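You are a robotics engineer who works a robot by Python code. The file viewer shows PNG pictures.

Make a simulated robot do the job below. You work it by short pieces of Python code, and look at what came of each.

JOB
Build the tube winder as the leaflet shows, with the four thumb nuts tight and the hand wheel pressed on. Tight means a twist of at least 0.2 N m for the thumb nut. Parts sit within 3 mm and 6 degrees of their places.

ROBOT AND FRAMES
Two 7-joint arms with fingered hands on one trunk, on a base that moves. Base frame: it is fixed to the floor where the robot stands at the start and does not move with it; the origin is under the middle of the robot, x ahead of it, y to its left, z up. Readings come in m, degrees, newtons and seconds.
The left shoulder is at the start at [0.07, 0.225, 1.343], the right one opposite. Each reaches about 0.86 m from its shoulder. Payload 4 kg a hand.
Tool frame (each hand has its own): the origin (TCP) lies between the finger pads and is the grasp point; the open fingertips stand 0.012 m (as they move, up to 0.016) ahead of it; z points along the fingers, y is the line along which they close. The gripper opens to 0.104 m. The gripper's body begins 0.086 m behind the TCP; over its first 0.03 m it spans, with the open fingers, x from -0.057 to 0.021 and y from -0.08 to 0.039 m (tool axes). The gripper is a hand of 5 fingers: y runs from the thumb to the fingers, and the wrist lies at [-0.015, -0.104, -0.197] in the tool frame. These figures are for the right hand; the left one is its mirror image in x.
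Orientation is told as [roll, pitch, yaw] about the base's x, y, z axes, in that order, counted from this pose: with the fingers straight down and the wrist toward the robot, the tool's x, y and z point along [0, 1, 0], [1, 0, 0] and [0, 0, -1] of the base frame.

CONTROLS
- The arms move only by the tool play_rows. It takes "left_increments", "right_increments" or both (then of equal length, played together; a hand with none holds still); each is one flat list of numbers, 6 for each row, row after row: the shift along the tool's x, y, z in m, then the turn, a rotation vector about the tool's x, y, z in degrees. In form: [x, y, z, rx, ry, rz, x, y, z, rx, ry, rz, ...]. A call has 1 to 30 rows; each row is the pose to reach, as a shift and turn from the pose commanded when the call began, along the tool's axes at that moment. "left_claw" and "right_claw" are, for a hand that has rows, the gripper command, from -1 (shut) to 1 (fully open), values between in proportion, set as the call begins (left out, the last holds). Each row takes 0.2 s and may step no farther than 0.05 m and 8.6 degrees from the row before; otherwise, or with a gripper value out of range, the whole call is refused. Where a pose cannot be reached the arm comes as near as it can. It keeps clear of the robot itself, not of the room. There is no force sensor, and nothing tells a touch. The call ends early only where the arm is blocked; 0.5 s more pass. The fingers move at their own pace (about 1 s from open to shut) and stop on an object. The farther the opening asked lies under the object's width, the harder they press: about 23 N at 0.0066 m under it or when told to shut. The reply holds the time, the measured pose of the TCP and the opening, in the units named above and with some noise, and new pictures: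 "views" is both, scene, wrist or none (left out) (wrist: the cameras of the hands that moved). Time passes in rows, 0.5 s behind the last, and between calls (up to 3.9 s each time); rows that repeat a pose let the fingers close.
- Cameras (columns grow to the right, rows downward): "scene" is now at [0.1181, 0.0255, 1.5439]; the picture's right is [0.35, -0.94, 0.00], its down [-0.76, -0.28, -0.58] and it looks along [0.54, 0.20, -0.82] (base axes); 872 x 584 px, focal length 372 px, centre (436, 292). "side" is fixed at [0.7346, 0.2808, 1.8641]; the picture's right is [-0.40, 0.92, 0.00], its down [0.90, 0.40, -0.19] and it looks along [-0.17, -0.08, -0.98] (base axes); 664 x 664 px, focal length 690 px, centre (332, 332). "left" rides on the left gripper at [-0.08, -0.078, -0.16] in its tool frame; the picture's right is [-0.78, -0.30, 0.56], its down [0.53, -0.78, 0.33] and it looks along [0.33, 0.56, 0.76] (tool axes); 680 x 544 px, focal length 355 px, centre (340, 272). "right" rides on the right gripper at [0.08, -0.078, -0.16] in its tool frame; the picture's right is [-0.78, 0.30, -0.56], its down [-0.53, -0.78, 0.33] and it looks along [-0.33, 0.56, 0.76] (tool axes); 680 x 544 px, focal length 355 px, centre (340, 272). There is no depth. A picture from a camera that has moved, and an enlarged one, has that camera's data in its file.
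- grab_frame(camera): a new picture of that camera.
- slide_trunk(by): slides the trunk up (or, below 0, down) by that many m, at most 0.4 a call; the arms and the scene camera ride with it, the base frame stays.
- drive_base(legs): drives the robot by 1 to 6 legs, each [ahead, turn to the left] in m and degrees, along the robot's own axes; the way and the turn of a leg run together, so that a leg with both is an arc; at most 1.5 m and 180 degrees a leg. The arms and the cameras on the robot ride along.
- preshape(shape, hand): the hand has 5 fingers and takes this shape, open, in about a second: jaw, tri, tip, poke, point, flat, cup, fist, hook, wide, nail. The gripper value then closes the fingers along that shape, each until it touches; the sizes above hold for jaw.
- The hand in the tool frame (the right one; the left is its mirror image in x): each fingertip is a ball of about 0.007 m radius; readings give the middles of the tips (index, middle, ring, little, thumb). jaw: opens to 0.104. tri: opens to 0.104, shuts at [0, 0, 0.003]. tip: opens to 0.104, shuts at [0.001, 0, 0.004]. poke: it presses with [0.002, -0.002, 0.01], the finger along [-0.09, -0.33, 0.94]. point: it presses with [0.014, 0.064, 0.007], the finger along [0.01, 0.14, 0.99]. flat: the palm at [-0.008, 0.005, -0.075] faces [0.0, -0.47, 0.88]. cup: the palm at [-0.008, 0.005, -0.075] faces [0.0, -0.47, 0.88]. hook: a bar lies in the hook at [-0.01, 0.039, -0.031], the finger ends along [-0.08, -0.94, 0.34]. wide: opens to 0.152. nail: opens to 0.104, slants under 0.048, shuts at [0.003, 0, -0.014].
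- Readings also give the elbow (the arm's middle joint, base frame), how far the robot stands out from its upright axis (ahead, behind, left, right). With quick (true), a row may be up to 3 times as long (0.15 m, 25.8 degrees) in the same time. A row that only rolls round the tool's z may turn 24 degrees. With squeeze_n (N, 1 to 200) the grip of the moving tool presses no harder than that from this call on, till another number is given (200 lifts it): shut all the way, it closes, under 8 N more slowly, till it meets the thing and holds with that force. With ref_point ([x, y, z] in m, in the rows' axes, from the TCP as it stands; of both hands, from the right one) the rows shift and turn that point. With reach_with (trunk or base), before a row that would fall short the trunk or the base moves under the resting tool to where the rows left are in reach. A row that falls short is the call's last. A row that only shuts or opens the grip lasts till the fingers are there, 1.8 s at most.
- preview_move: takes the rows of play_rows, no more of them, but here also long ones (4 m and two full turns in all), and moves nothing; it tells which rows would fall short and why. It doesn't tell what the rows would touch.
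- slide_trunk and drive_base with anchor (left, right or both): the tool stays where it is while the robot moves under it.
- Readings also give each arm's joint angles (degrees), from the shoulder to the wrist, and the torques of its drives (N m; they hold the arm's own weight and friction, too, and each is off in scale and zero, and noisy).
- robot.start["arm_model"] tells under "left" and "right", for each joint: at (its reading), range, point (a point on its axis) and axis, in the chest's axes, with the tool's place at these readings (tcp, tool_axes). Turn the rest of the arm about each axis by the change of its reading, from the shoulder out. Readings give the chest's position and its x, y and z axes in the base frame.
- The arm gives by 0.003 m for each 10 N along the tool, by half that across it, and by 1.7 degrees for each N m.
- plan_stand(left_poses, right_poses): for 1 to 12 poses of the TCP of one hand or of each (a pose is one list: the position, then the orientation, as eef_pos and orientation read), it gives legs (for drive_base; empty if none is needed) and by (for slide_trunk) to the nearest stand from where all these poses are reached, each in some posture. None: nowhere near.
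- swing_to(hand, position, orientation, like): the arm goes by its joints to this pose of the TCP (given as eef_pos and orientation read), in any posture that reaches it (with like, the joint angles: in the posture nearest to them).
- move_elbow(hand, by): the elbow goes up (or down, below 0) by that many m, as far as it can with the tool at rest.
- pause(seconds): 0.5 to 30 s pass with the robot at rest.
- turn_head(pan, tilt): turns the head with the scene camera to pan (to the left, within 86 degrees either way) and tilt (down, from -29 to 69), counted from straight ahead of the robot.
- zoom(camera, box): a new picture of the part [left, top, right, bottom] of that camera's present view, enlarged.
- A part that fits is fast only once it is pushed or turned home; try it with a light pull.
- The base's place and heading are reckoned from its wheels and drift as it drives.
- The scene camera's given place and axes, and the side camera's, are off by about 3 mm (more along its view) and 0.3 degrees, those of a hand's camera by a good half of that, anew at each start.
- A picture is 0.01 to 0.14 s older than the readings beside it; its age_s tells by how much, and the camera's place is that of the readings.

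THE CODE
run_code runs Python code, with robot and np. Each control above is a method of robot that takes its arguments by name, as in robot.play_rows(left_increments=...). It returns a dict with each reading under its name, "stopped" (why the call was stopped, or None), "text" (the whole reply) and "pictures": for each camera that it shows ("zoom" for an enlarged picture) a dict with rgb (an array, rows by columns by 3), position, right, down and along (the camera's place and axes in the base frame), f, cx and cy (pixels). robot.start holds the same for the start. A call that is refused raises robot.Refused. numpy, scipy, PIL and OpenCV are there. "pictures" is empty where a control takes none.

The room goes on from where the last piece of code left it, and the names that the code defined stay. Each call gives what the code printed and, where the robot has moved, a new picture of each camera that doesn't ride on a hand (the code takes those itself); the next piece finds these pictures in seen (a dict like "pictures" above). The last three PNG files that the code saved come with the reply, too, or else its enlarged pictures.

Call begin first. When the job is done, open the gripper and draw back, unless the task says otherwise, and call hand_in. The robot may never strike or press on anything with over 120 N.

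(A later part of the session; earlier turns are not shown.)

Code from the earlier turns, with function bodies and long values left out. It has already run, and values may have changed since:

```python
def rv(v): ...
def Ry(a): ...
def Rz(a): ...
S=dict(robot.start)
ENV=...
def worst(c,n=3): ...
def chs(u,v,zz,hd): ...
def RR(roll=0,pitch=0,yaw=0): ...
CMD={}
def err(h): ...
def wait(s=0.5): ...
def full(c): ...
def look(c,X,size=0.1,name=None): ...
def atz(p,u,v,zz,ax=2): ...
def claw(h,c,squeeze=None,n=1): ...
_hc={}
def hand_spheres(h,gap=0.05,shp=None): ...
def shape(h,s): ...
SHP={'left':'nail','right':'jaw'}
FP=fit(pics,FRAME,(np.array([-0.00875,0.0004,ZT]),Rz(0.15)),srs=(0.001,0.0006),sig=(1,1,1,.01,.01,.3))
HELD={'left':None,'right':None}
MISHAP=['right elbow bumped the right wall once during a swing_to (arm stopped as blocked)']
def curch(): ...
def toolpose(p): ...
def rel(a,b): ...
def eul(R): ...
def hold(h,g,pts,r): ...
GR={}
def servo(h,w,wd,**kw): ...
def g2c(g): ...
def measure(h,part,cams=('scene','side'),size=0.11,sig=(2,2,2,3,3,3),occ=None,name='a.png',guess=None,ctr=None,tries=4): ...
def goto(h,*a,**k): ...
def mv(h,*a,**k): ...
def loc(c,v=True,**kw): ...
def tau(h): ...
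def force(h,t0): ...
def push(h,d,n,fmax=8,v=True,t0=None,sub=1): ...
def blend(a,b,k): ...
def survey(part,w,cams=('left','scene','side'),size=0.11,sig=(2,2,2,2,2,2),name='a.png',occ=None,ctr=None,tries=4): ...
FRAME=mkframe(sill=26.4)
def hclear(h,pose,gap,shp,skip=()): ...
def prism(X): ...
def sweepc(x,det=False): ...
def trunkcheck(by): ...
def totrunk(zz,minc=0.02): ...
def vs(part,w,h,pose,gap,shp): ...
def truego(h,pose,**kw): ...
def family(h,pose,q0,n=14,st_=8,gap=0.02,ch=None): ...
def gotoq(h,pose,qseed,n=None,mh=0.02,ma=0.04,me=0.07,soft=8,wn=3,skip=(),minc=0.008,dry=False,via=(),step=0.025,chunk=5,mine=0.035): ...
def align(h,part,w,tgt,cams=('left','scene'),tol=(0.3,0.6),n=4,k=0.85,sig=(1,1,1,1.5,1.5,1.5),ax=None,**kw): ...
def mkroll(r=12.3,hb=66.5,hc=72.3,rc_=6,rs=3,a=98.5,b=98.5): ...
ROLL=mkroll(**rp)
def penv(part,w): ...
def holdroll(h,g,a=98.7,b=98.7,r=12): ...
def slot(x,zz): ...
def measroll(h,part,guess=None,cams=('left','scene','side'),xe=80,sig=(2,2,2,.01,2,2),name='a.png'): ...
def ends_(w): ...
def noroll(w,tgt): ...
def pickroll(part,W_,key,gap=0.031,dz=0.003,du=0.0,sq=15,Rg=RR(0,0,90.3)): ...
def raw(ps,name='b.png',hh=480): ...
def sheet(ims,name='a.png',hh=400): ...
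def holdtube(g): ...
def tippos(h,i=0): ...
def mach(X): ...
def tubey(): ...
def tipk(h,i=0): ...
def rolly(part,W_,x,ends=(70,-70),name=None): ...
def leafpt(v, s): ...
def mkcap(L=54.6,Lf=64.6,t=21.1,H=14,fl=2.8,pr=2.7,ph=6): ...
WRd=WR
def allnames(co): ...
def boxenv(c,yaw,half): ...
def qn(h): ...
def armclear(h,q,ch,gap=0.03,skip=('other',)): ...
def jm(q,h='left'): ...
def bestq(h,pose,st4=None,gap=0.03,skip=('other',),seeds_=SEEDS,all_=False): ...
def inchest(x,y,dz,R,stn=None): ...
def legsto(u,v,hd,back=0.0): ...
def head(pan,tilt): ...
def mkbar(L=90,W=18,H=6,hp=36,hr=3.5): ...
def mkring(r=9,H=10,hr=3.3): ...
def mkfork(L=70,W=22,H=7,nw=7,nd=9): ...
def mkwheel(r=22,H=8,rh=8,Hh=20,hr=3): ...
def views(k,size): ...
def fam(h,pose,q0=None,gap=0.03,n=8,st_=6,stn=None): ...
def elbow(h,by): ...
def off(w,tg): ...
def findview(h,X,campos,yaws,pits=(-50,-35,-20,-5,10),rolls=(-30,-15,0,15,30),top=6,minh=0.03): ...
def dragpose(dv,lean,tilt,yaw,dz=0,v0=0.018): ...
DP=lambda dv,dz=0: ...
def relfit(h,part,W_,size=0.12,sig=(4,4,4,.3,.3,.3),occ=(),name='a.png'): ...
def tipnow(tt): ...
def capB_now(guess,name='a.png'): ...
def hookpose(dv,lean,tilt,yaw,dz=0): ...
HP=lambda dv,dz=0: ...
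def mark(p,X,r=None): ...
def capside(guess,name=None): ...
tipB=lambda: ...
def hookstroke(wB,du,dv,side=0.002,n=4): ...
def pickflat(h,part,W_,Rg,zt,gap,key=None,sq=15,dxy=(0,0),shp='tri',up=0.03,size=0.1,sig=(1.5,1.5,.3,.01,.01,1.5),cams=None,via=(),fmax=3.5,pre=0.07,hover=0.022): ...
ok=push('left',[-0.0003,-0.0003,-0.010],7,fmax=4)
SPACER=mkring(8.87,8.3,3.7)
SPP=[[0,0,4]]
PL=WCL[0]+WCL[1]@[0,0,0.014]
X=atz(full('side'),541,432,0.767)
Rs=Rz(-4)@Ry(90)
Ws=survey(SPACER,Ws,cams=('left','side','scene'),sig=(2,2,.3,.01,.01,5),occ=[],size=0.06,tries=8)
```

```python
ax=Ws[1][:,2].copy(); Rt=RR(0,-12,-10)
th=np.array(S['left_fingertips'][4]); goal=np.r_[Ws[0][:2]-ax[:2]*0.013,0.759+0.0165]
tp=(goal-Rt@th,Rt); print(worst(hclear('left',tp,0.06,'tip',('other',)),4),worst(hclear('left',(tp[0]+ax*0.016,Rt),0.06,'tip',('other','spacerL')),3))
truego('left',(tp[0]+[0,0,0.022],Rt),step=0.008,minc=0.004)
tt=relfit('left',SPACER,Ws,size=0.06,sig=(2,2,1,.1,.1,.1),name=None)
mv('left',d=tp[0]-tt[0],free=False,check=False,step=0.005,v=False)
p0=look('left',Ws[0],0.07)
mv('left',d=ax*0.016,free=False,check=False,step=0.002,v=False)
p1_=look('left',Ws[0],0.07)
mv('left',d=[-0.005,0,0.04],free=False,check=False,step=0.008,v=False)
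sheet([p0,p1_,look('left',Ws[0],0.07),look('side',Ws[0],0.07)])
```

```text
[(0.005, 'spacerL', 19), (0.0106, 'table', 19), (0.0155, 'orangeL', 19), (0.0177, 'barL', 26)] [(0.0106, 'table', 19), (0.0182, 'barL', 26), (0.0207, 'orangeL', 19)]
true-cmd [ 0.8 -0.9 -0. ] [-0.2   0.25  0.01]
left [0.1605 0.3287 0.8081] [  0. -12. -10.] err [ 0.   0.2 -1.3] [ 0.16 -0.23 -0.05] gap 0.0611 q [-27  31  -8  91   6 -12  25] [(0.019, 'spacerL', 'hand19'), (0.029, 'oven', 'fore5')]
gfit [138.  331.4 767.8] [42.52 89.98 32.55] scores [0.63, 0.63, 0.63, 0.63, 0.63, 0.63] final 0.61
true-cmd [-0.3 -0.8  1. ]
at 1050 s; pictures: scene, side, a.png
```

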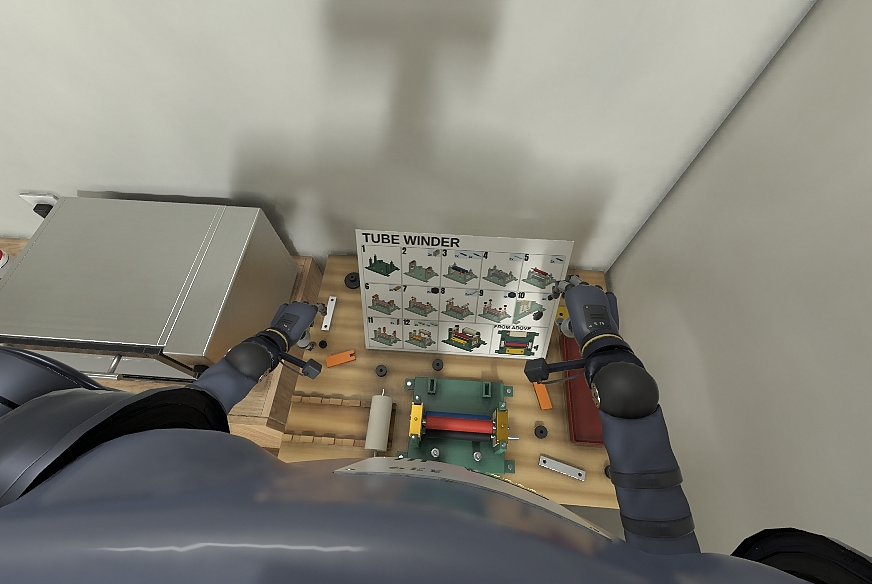

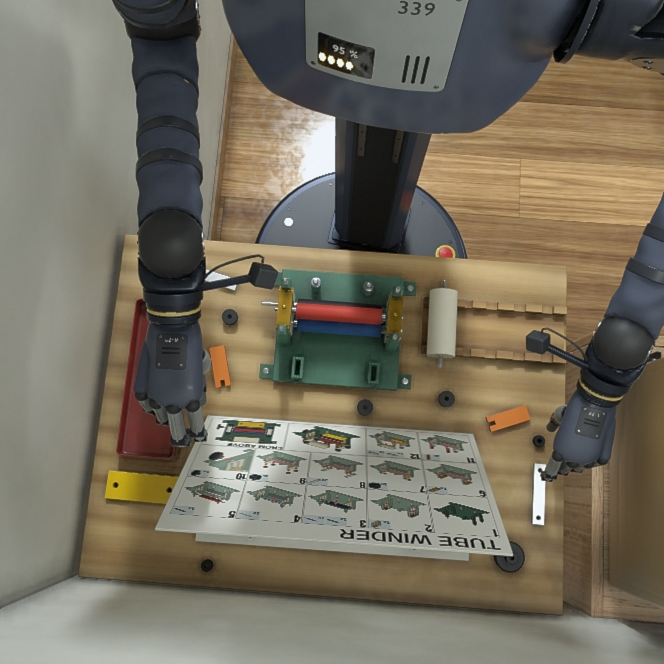

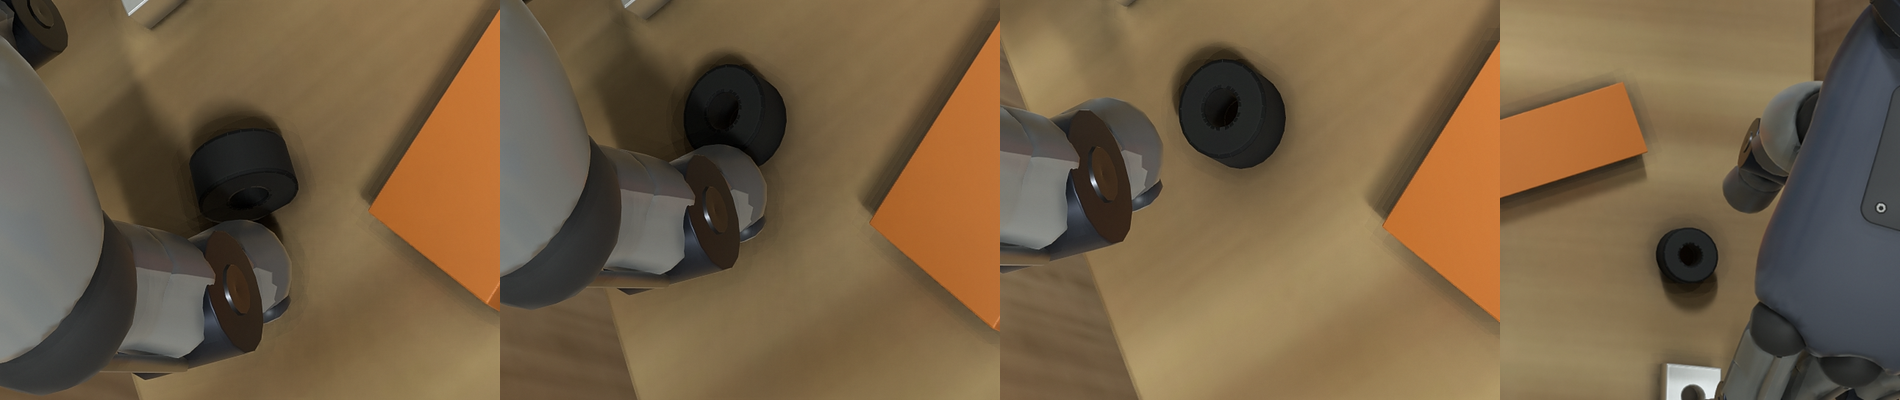

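```python
_hs0=hand_spheres
def hand_spheres(h,gap=0.05,shp=None):
    shp=shp or SHP[h]
    if shp in('poke','point'): return _hc[(h,0.0,shp)]
    if shp=='nail':
        H_,r_=_hs0('left',gap,'tip');H_=H_.copy();y=gap/2+0.0075
        H_[26]=[-0.003,y,-0.014];H_[27]=[-0.003,y+0.008,-0.019];H_[24]=[-0.003,y+0.016,-0.024];H_[25]=[-0.004,y+0.019,-0.035];H_[22]=[-0.006,y+0.021,-0.048];H_[23]=(H_[22]+H_[21])/2
        H_[19]=[-0.002,-y,-0.015];H_[20]=[-0.002,-y-0.011,-0.021];H_[17]=[-0.001,-y-0.022,-0.028];H_[18]=[0,-y-0.021,-0.043];H_[15]=[0,-y-0.02,-0.058]
        return (H_ if h=='left' else H_*[-1,1,1]),r_
    return _hs0(h,gap,shp)
WsL=survey(SPACER,(np.array([0.156,0.328,0.759]),np.eye(3)),cams=('left','side','scene'),sig=(3,3,.2,.01,.01,.01),occ=[],size=0.06,tries=8,name=None)
ENV['spacerL']=penv(SPACER,WsL)
mv('left',d=[0,0,0.02],free=False,v=False)
shape('left','nail'); claw('left',g2c(0.028),n=5)
ft=np.array(S['left_fingertips']); mid=(ft[0]+ft[4])/2; print(ft[[0,4]],S['left_finger_gap'])
Rn=RR(0,0,-18); gpn=WsL[0]+[0,0,0.009]-Rn@mid
print(worst(hclear('left',(gpn,Rn),0.028,'nail',('other','spacerL')),4),bestq('left',(gpn,Rn),seeds_=[qn('left')]))
truego('left',(gpn+[0,0,0.018],Rn),step=0.008,minc=0.003)
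tt=relfit('left',SPACER,WsL,size=0.06,sig=(2,2,.5,.1,.1,.1))
print((tt[0]+tt[1]@mid-WsL[0])*1000)
sheet([look('scene',WsL[0]+[0,0,0.01],0.08),look('left',WsL[0]+[0,0,0.01],0.1)],'b.png')
```

```text
gfit [155.7 328.6 759.1] [ 0.  0. -0.] scores [0.66, 0.66, 0.66, 0.66, 0.65, 0.65, 0.65, 0.65] final 0.65
[[-0.0015  0.0214 -0.014 ]
 [-0.002  -0.0226 -0.0151]] 0.0287
[(0.0025, 'table', 26), (0.004, 'barL', 27), (0.0181, 'orangeL', 19), (0.0215, 'oven', 0)] (45.0, array([-12.,  42., -29.,  79.,  20., -15.,  22.]), (0.005, 'oven', 'fore5'), 54)
true-cmd [-0.2 -0.9  0.8] [ 0.11 -0.14 -0.06]
left [0.1571 0.331  0.7708] [  0.  -0. -18.] err [ 1.  -0.4  0.9] [ 0.35 -0.22 -0.09] gap 0.0287 q [-14  43 -26  83  20 -17  21] [(0.004, 'oven', 'fore5'), (0.015, 'spacerL', 'hand19')]
gfit [156.2 329.1 759.3] [0. 0. 0.] scores [0.5, 0.5, 0.49, 0.49, 0.49, 0.49] final 0.51
true-cmd [ 0.  -0.4  0.9]
[ 0.2263  0.3615 27.1533]
at 1057 s; pictures: scene, side, a.png, b.png
```

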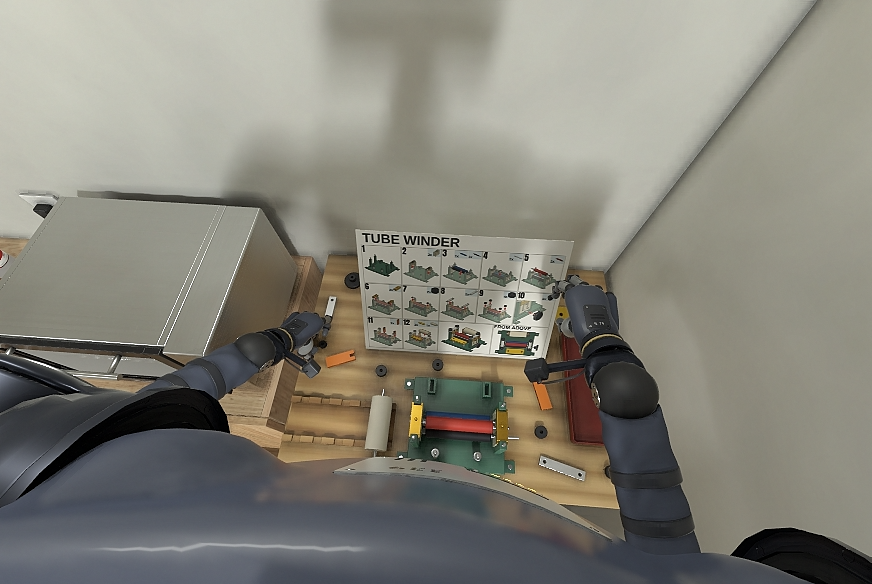

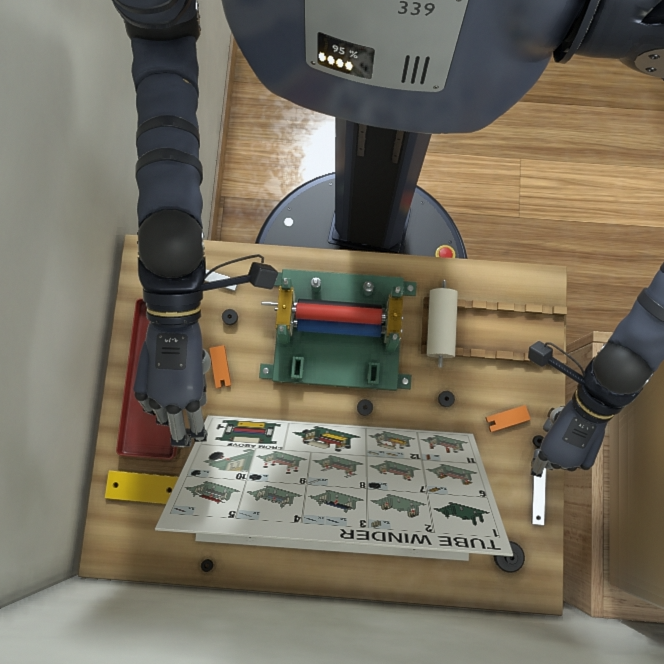

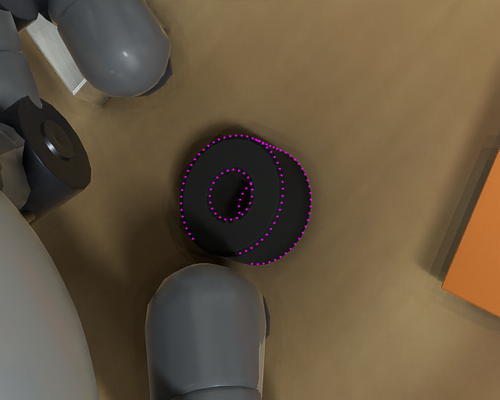

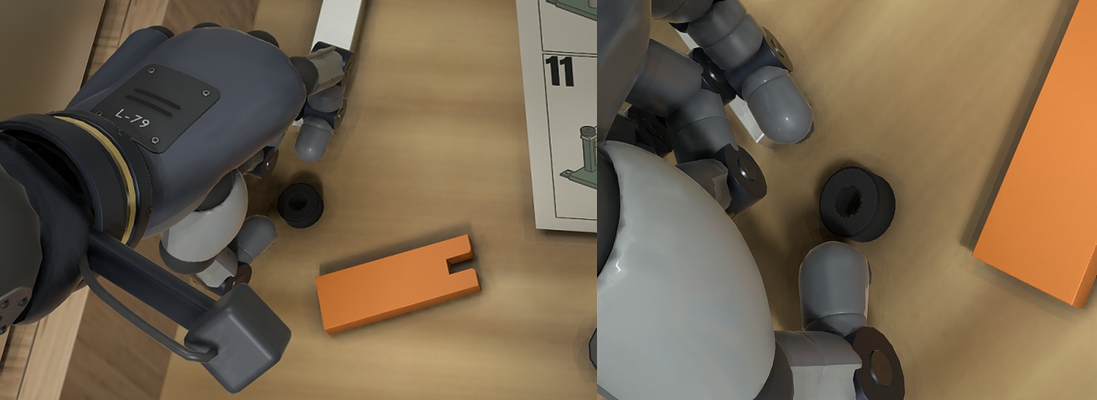

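```python
elbow('left',-0.035)
tt=relfit('left',SPACER,WsL,size=0.06,sig=(2,2,.5,.1,.1,.1),name=None)
d=WsL[0]-(tt[0]+tt[1]@mid); print(d*1000)
mv('left',d=[d[0],d[1],d[2]+0.014],free=False,check=False,v=False,step=0.005)
def touchdown(h,step=0.001,nmax=10,thr=1.5,need=1):
    tot=0
    for i in range(nmax):
        push(h,[0,0,-step],1,fmax=99,v=False); tot+=step; e=err(h)[0]; 
        if e[2]>thr:
            wait(0.5); e2=err(h)[0]
            if (e[2]+e2[2])/2>thr: print('touch after',round(tot*1000,1),e,e2); return tot
    print('no touch',e); return None
touchdown('left')
print(armclear('left',qn('left'),chs(*curch())),S['left_fingertips'][0],S['left_fingertips'][4])
p0=look('left',WsL[0]+[0,0,0.005],0.06)
print(claw('left',-1,squeeze=5,n=4),S['left_fingertips'][0],S['left_fingertips'][4])
p1_=look('left',WsL[0]+[0,0,0.005],0.06)
GR['left']=rel((CMD['left'][0]+[0,0,0.002],CMD['left'][1]),WsL)
mv('left',d=[0,0,0.012],free=False,check=False,v=False,step=0.006)
print(S['left_finger_gap'],S['left_fingertips'][0],S['left_fingertips'][4])
w=measure('left',SPACER,cams=('scene',),size=0.06,sig=(2,2,2,8,8,.01)); print(GR['left'][0]*1000,eul(w[1]))
sheet([p0,p1_],'b.png')
```

```text
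elbow None [-19.  30.  -8.  84.  38. -24. -13.] (0.011, 'oven', 'fore5') (array([ 1.4, -0.1,  0.4]), array([ 0.22, -0.17, -0.08]))
gfit [156.1 329.1 759.3] [-0.    0.01  0.  ] scores [0.51, 0.51, 0.51, 0.51, 0.5, 0.5] final 0.52
true-cmd [-0.2 -1.   1.4]
[ -0.0398   0.1635 -27.6532]
touch after 2.0 [ 1.4 -1.   1.7] [-0.7  0.3  1.4]
(0.012, 'oven', 'fore5') [-0.0012, 0.0212, -0.0126] [-0.002, -0.0226, -0.0151]
0.011 [-0.0024, 0.0123, -0.0126] [-0.0028, -0.0148, -0.0145]
0.0105 [-0.0024, 0.0123, -0.0126] [-0.0028, -0.0148, -0.0145]
gfit [154.  328.3 771.3] [ 0.59 -3.03  0.05] scores [0.49, 0.49, 0.49, 0.49] final 0.47
[-2.1903 -2.7483 -3.4731] [ 0.59 -3.03  0.05]
at 1063 s; pictures: scene, side, a.png, b.png
```

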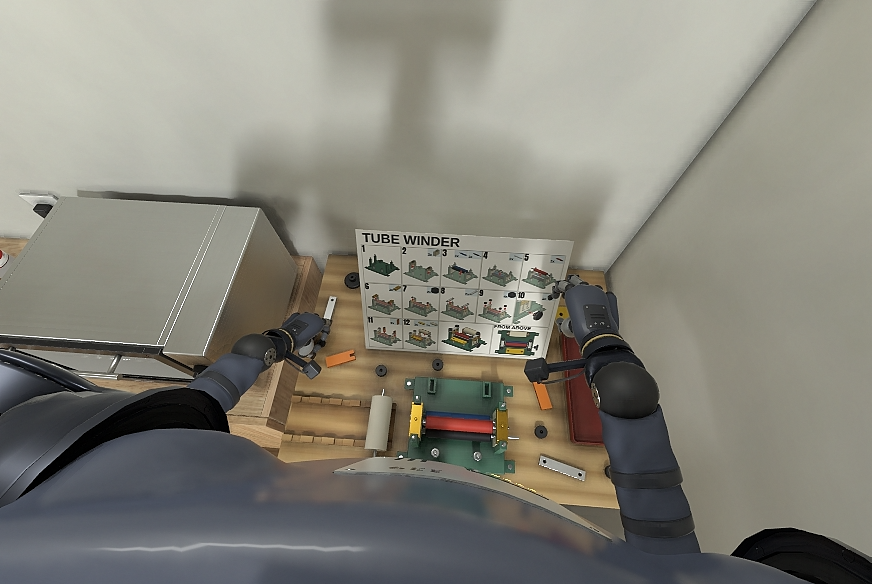

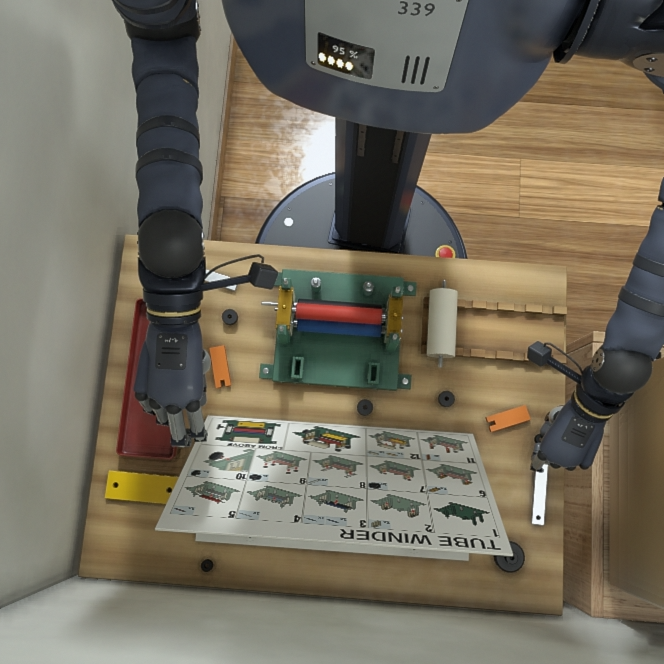

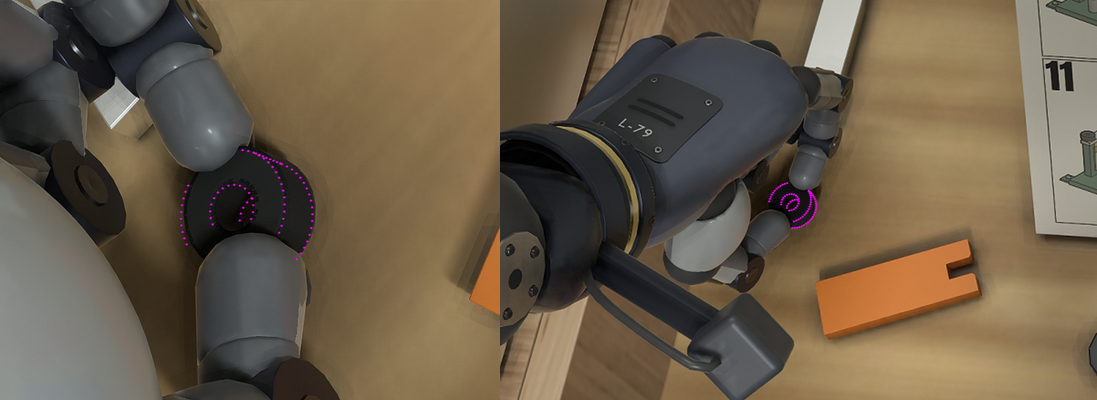

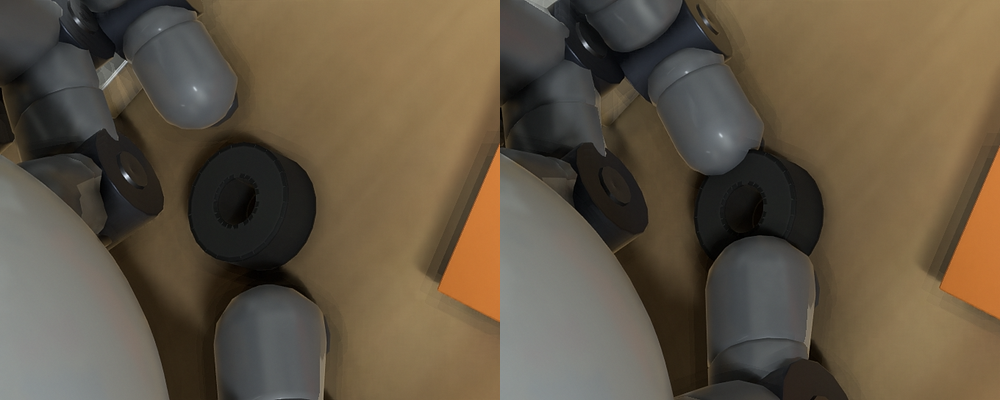

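```python
mv('left',d=[0,0,-0.012],free=False,check=False,v=False,step=0.004)
claw('left',g2c(0.028),n=5)
ft=np.array(S['left_fingertips']); mid=(ft[0]+ft[4])/2
wk=survey(SPACER,WsL,cams=('left',),sig=(2,2,.2,.01,.01,.01),occ=[],size=0.06,name=None);tp=toolpose(survey.pics[0])
d=wk[0]-(tp[0]+tp[1]@mid); print(d*1000)
mv('left',d=[d[0],d[1],0],free=False,check=False,v=False)
print(push('left',[0,0,-0.007],7,fmax=6))
loc('left',v=False);tp=toolpose(full('left'));ft=np.array(S['left_fingertips']);print((tp[0]+tp[1]@ft[0]-wk[0])*1000,(tp[0]+tp[1]@ft[4]-wk[0])*1000)
p0=look('left',WsL[0]+[0,0,0.005],0.06); sheet([p0],'b.png')
```

```text
gfit [154.3 329.  759.1] [ 0.  0. -0.] scores [0.54, 0.54, 0.54, 0.54] final 0.55
[ -2.8156   0.382  -10.6059]
1.0 [-0.0, 0.0, 0.0] [0.2, 1.4, 1.6]
2.0 [-0.2, -0.4, 1.6] [-0.2, 0.1, 0.3]
3.0 [0.4, 1.6, 1.7] [0.4, -0.9, 1.0]
4.0 [0.3, 0.1, 4.0] [0.2, -1.1, 1.9]
5.0 [-1.1, -0.6, 5.0] [1.2, -0.6, 3.1]
6.0 [-1.4, -1.4, 8.0] [1.6, -0.8, 4.3]
contact at (np.float64(6.0), [-1.4, -1.4, 8.0], [1.6, -0.8, 4.3])
False
[21.0707 -6.7785  8.1547] [-19.8758   6.3607   8.9042]
at 1069 s; pictures: scene, side, b.png
```

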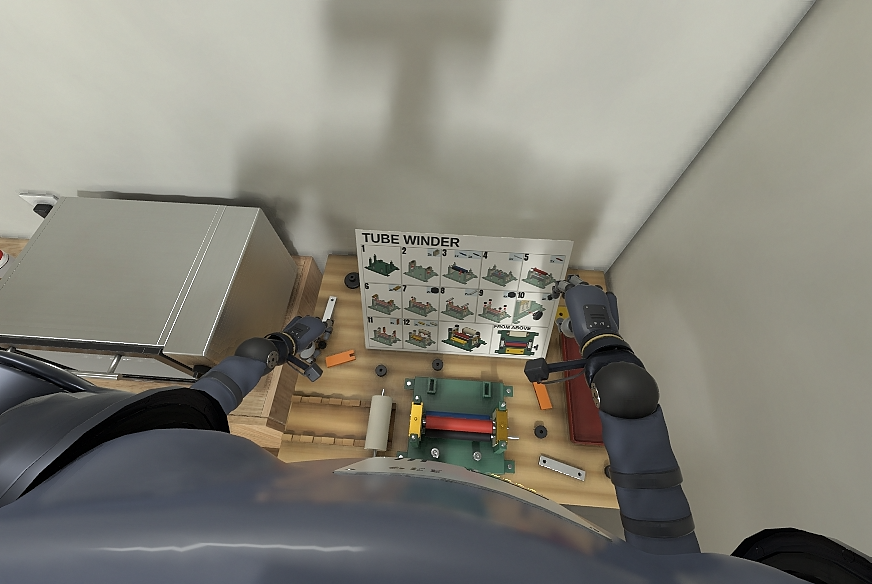

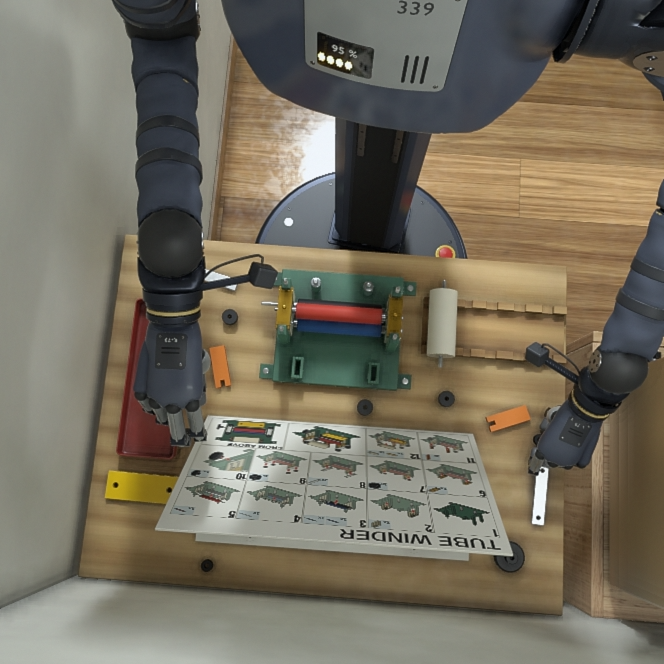

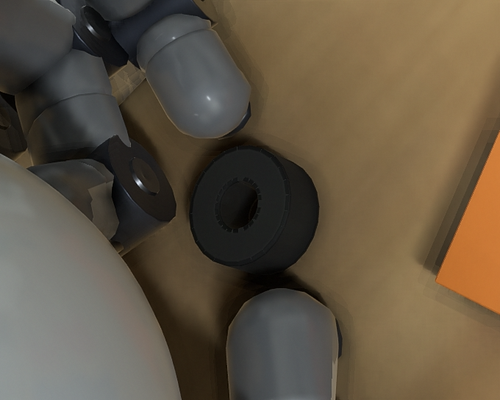

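```python
mv('left',d=[0,0,0.002],free=False,check=False,v=False)
print(claw('left',-1,squeeze=5,n=6),S['left_fingertips'][0],S['left_fingertips'][4])
p1_=look('left',WsL[0]+[0,0,0.005],0.06)
mv('left',d=[0,0,0.014],free=False,check=False,v=False,step=0.007)
for i in range(4): print(claw('left',-1,n=4),S['left_fingertips'][0],S['left_fingertips'][4])
GR['left']=(np.array([-0.002,-0.002,-0.005]),GR['left'][1])
w=measure('left',SPACER,cams=('scene',),size=0.06,sig=(2,2,2,8,8,.01),tries=8); print(GR['left'][0]*1000,eul(w[1]))
sheet([p1_,measure.pics[0]],'b.png')
```

```text
0.0127 [-0.0042, 0.0133, -0.014] [-0.0033, -0.0142, -0.0147]
0.012 [-0.0038, 0.0126, -0.0132] [-0.0033, -0.0142, -0.0147]
0.012 [-0.0038, 0.0126, -0.0132] [-0.0033, -0.0142, -0.0147]
0.0124 [-0.0036, 0.0133, -0.0142] [-0.004, -0.0147, -0.0151]
0.0124 [-0.0036, 0.0133, -0.0142] [-0.004, -0.0147, -0.0151]
gfit [150.6 328.8 772.3] [0.5  1.02 0.08] scores [0.56, 0.56, 0.56, 0.55, 0.55, 0.55, 0.55, 0.55] final 0.54
[-3.2087 -2.452  -6.4605] [0.5  1.02 0.08]
at 1076 s; pictures: scene, side, a.png, b.png
```

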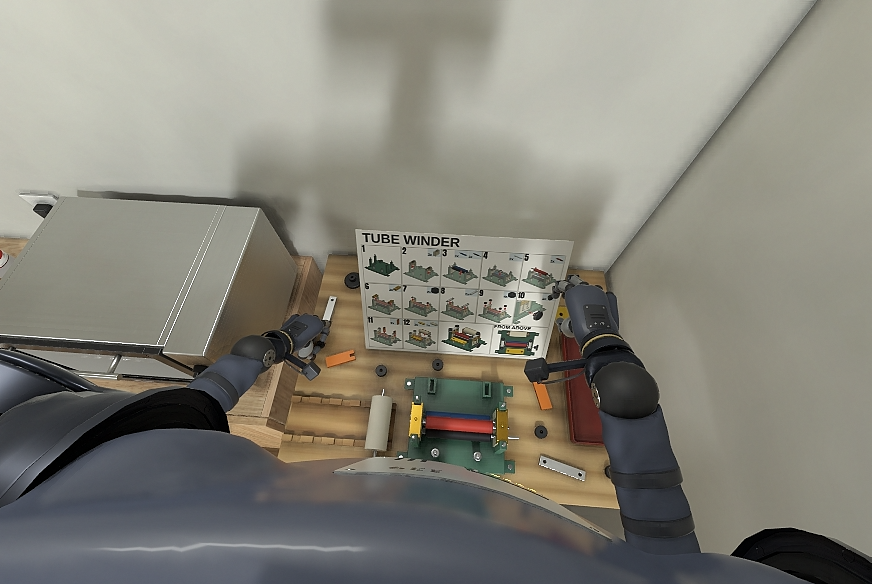

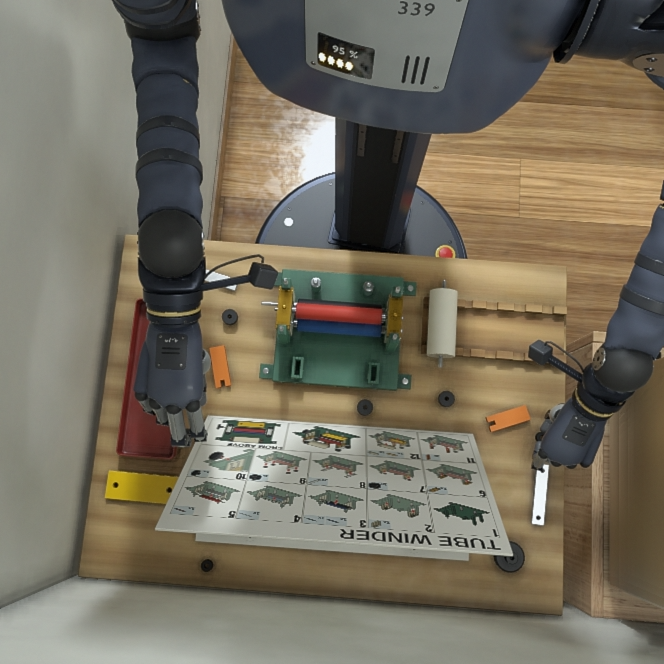

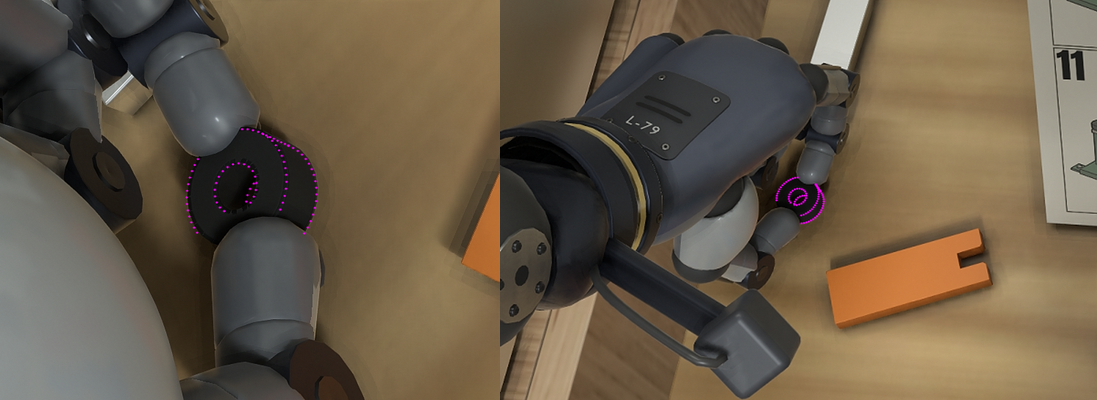

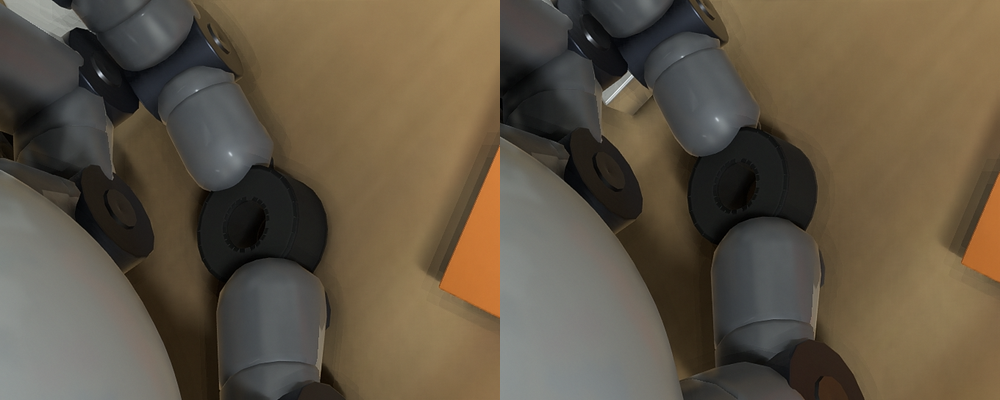

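```python
hold('left',GR['left'],SPP,10); ENV.pop('spacerL')
g0=GR['left']
mv('left',d=[0,0,0.004],free=False,check=False,v=False)
mv('left',d=[-0.02,-0.03,0.0],free=False,check=False,v=False,step=0.012)
mv('left',d=[-0.05,-0.02,0.012],free=False,check=False,v=False,step=0.02)
print(S['left_finger_gap'],S['left_fingertips'][0],S['left_fingertips'][4])
w=measure('left',SPACER,cams=('scene',),size=0.06,sig=(2,2,2,8,8,.01),tries=8); print(GR['left'][0]*1000,eul(w[1]))
for yaw in (-90,-100,-110,-120,-130):
    Rt=RR(0,0,yaw); tp=(PL-Rt@GR['left'][0],Rt)
    print(yaw,vs(FRAME,FP,'left',tp,0.013,'nail'),vs(FRAME,FP,'left',tp,0.026,'nail'),vs(ROLL,WRd,'left',tp,0.026,'nail'),bestq('left',tp)[1:])
```

```text
0.0122 [-0.0024, 0.013, -0.0145] [-0.0034, -0.0148, -0.0152]
gfit [ 80.9 279.  788.4] [1.07 1.93 0.09] scores [0.69, 0.69, 0.69, 0.69, 0.69, 0.69, 0.69, 0.69] final 0.69
[-3.2416 -2.629  -6.8902] [1.07 1.93 0.09]
-90 [(38, -3.4), (41, 4.5), (45, 4.5), (39, 7.3), (46, 8.9)] [(38, -3.4), (41, 4.5), (45, 4.5), (39, 7.3), (46, 8.9)] [(26, 7.6), (27, 12.7), (24, 17.7), (19, 17.7), (29, 25.5)] (array([ -6.,  39., -52., 108.,  43., -42., -42.]), (0.097, 'torso', 'up3'), 36)
-100 [(38, 0.3), (41, 5.2), (45, 6.1), (39, 13.2), (40, 13.2)] [(38, 0.3), (41, 5.2), (45, 6.1), (39, 13.2), (40, 13.2)] [(26, 7.8), (27, 13.0), (19, 18.1), (24, 18.2), (29, 24.2)] (array([  1.,  40., -58., 106.,  51., -45., -51.]), (0.099, 'torso', 'up3'), 38)
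-110 [(38, 5.3), (41, 7.7), (45, 10.1), (40, 14.0), (48, 15.9)] [(38, 5.3), (41, 7.7), (45, 10.1), (40, 14.0), (48, 15.9)] [(26, 8.6), (27, 14.2), (19, 18.7), (24, 19.8), (29, 23.7)] (array([  6.,  39., -61., 104.,  58., -49., -61.]), (0.098, 'torso', 'up3'), 40)
-120 [(38, 10.5), (41, 11.5), (20, 13.5), (26, 13.7), (27, 14.3)] [(38, 10.5), (41, 11.5), (19, 13.0), (26, 13.8), (20, 15.0)] [(26, 9.7), (27, 15.9), (19, 19.6), (24, 22.2), (29, 23.8)] (array([ 11.,  38., -65., 102.,  63., -54., -69.]), (0.097, 'torso', 'up3'), 42)
-130 [(20, 9.8), (27, 10.2), (26, 10.9), (17, 13.2), (19, 13.4)] [(26, 9.8), (19, 10.1), (20, 10.3), (27, 12.0), (38, 15.8)] [(26, 11.1), (27, 18.0), (19, 20.5), (36, 23.8), (29, 24.7)] (array([ 14.,  37., -68., 100.,  66., -59., -78.]), (0.094, 'torso', 'up3'), 44)
at 1079 s; pictures: scene, side, a.png
```

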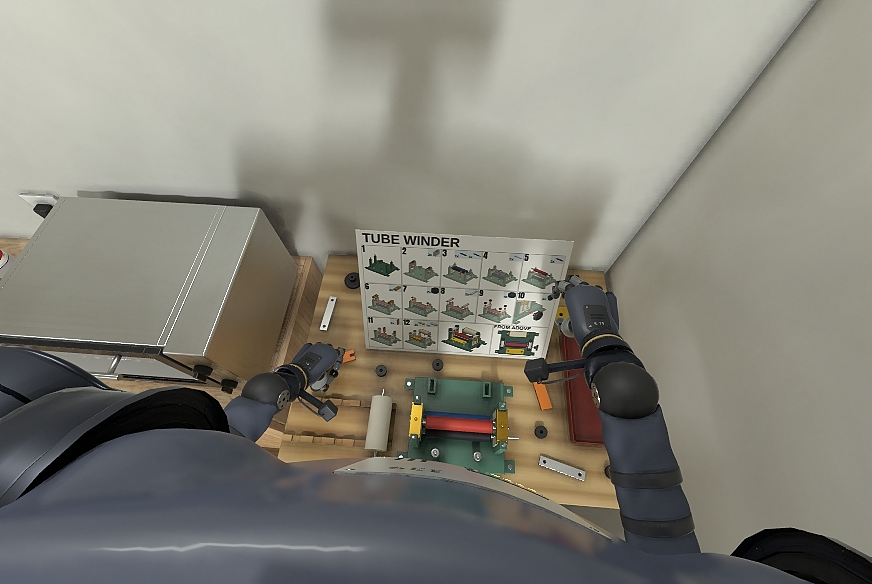

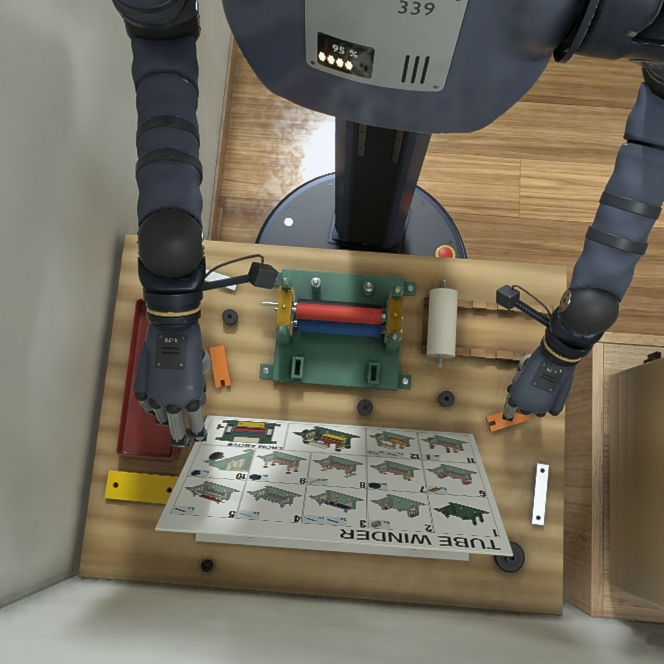

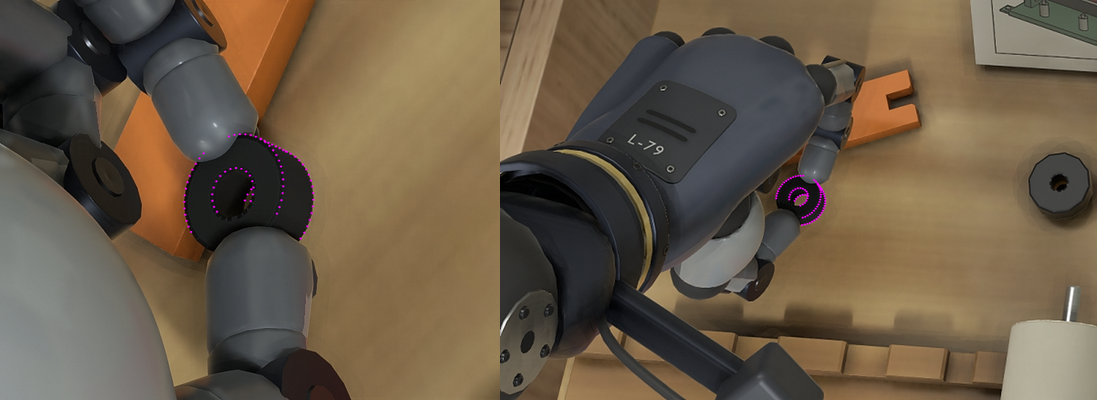

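```python
mv('left',d=[0,0,0.05],free=False,v=False,step=0.012)
Rt=RR(0,0,-120); tp=(PL+[0,0,0.05]-Rt@GR['left'][0],Rt)
goto('left',tp,step=0.02,astep=5)
print(S['left_finger_gap']); assert S['left_finger_gap']>0.01
def upright(w,pos):
    k=np.cross(w[1][:,2],[0,0,1]);return np.array(pos),rv(np.degrees(k))@w[1]
def ringalign(h,part,pos,w=None,n=5,tol=0.35,cams=('scene',),size=0.06,k=0.7,level=0.5,name='a.png',sig=(1.5,1.5,1.5,3,3,.01)):
    for i in range(n):
        w=measure(h,part,cams=cams,size=size,sig=sig,name=name);d=(w[0]-pos)*1000;tl=np.degrees(np.cross([0,0,1],w[1][:,2]))[:2];print('  off',d.round(2),'tilt',tl.round(1))
        if np.abs(d[:2]).max()<tol and abs(d[2])<1 or i==n-1:return w
        big=np.linalg.norm(d)>3;g=upright(w,pos);lv=level if np.abs(tl).max()>1 else 0
        servo(h,w,(w[0]+(1 if big else k)*(pos-w[0]),blend(w,g,lv)[1]),v=False)
w=ringalign('left',SPACER,PL+[0,0,0.009])
```

```text
plan left n 16 cost 27 ik 0.0 [(0.017, 'postL', 'held'), (0.038, 'capL', 'held')] qend [  3  37 -52 112  59 -66 -67]
0.0122
gfit [-12.1  85.5 894.9] [   0.61    1.78 -101.92] scores [0.71, 0.7, 0.7, 0.68] final 0.7
  off [-2.5   1.27 40.5 ] tilt [ 1.6 -1. ]
gfit [ -9.6  82.7 854.4] [  -0.28    1.74 -101.91] scores [0.66, 0.65, 0.65, 0.64] final 0.66
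  off [ 0.01 -1.53 -0.01] tilt [ 1.8 -0.1]
gfit [ -9.2  84.5 854. ] [  -0.32    0.3  -101.89] scores [0.66, 0.66, 0.65, 0.64] final 0.67
  off [ 0.37  0.24 -0.43] tilt [0.4 0.2]
gfit [ -9.4  83.4 855.1] [  -0.38    0.12 -101.75] scores [0.68, 0.67, 0.67, 0.66] final 0.68
  off [ 0.18 -0.85  0.67] tilt [0.2 0.3]
gfit [ -9.2  83.2 853.4] [  -0.03    0.1  -101.84] scores [0.66, 0.66, 0.64, 0.62] final 0.67
  off [ 0.37 -1.01 -1.07] tilt [0.1 0. ]
at 1093 s; pictures: scene, side, a.png
```

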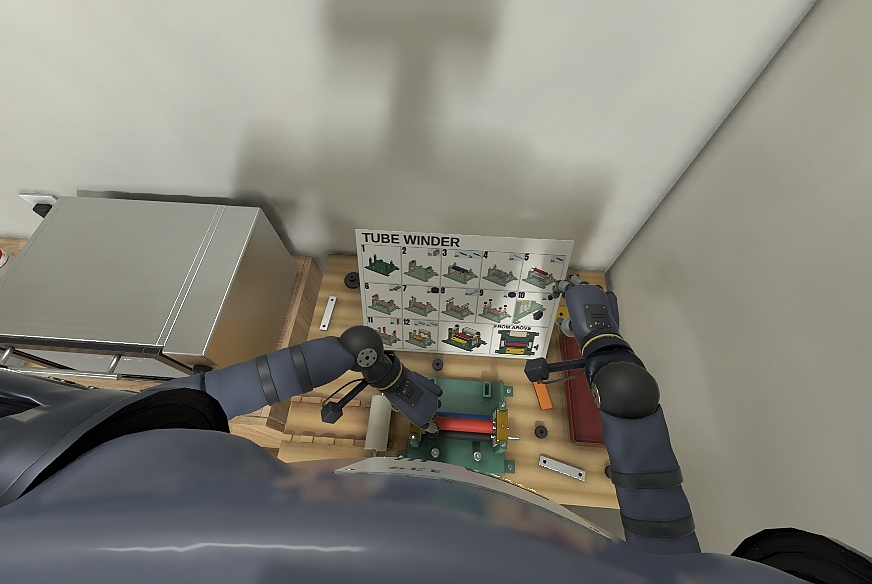

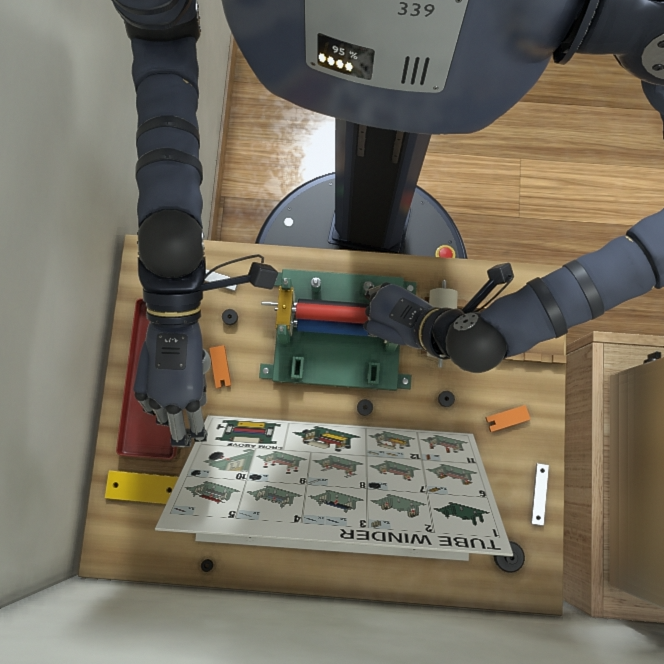

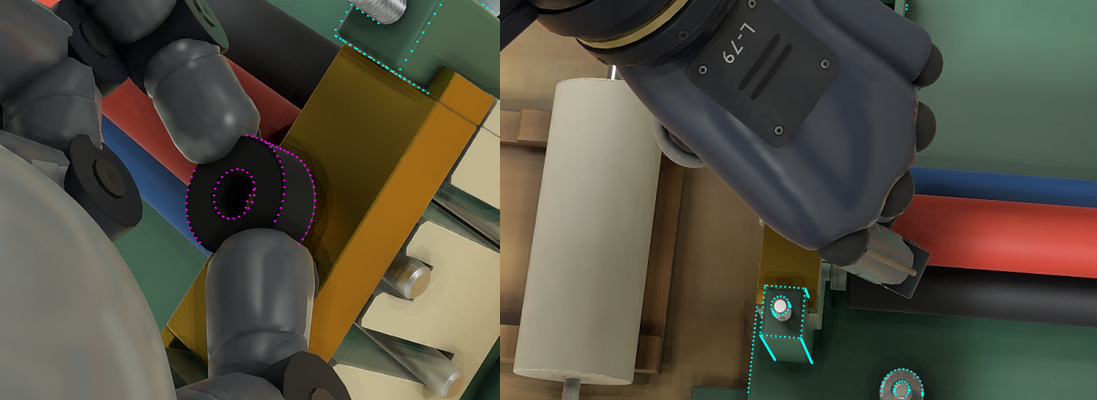

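```python
print(GR['left'][0]*1000)
mv('left',d=[-0.0003,0.0009,0],free=False,check=False,v=False)
w=measure('left',SPACER,cams=(),size=0.06,sig=(.5,.5,.5,2,2,.01),name=None); d=(w[0]-PL)*1000; print(d)
assert np.abs(d[:2]).max()<0.9
ok=push('left',[-d[0]*0.5e-3,-d[1]*0.5e-3,-(d[2]-0.8)*1e-3],6,fmax=2.5); print(ok,S['left_finger_gap'])
w=measure('left',SPACER,cams=(),size=0.06,sig=(.7,.7,.7,3,3,.01)); print((w[0]-PL)*1000,eul(w[1]),GR['left'][0]*1000)
```

```text
[-2.8929 -2.0625 -5.9665]
gfit [-10.   85.2 853.4] [  -0.52   -0.02 -101.9 ] scores [0.65, 0.65, 0.64, 0.63] final 0.66
[-0.458   0.9461  8.0148]
Traceback (most recent call last):
  File "code211", line 4, in <module>
    assert np.abs(d[:2]).max()<0.9
           ^^^^^^^^^^^^^^^^^^^^^^^
AssertionError
at 1093 s; pictures: scene, side, 3622_zoom.png, 3623_zoom.png, 3626_zoom.png
```

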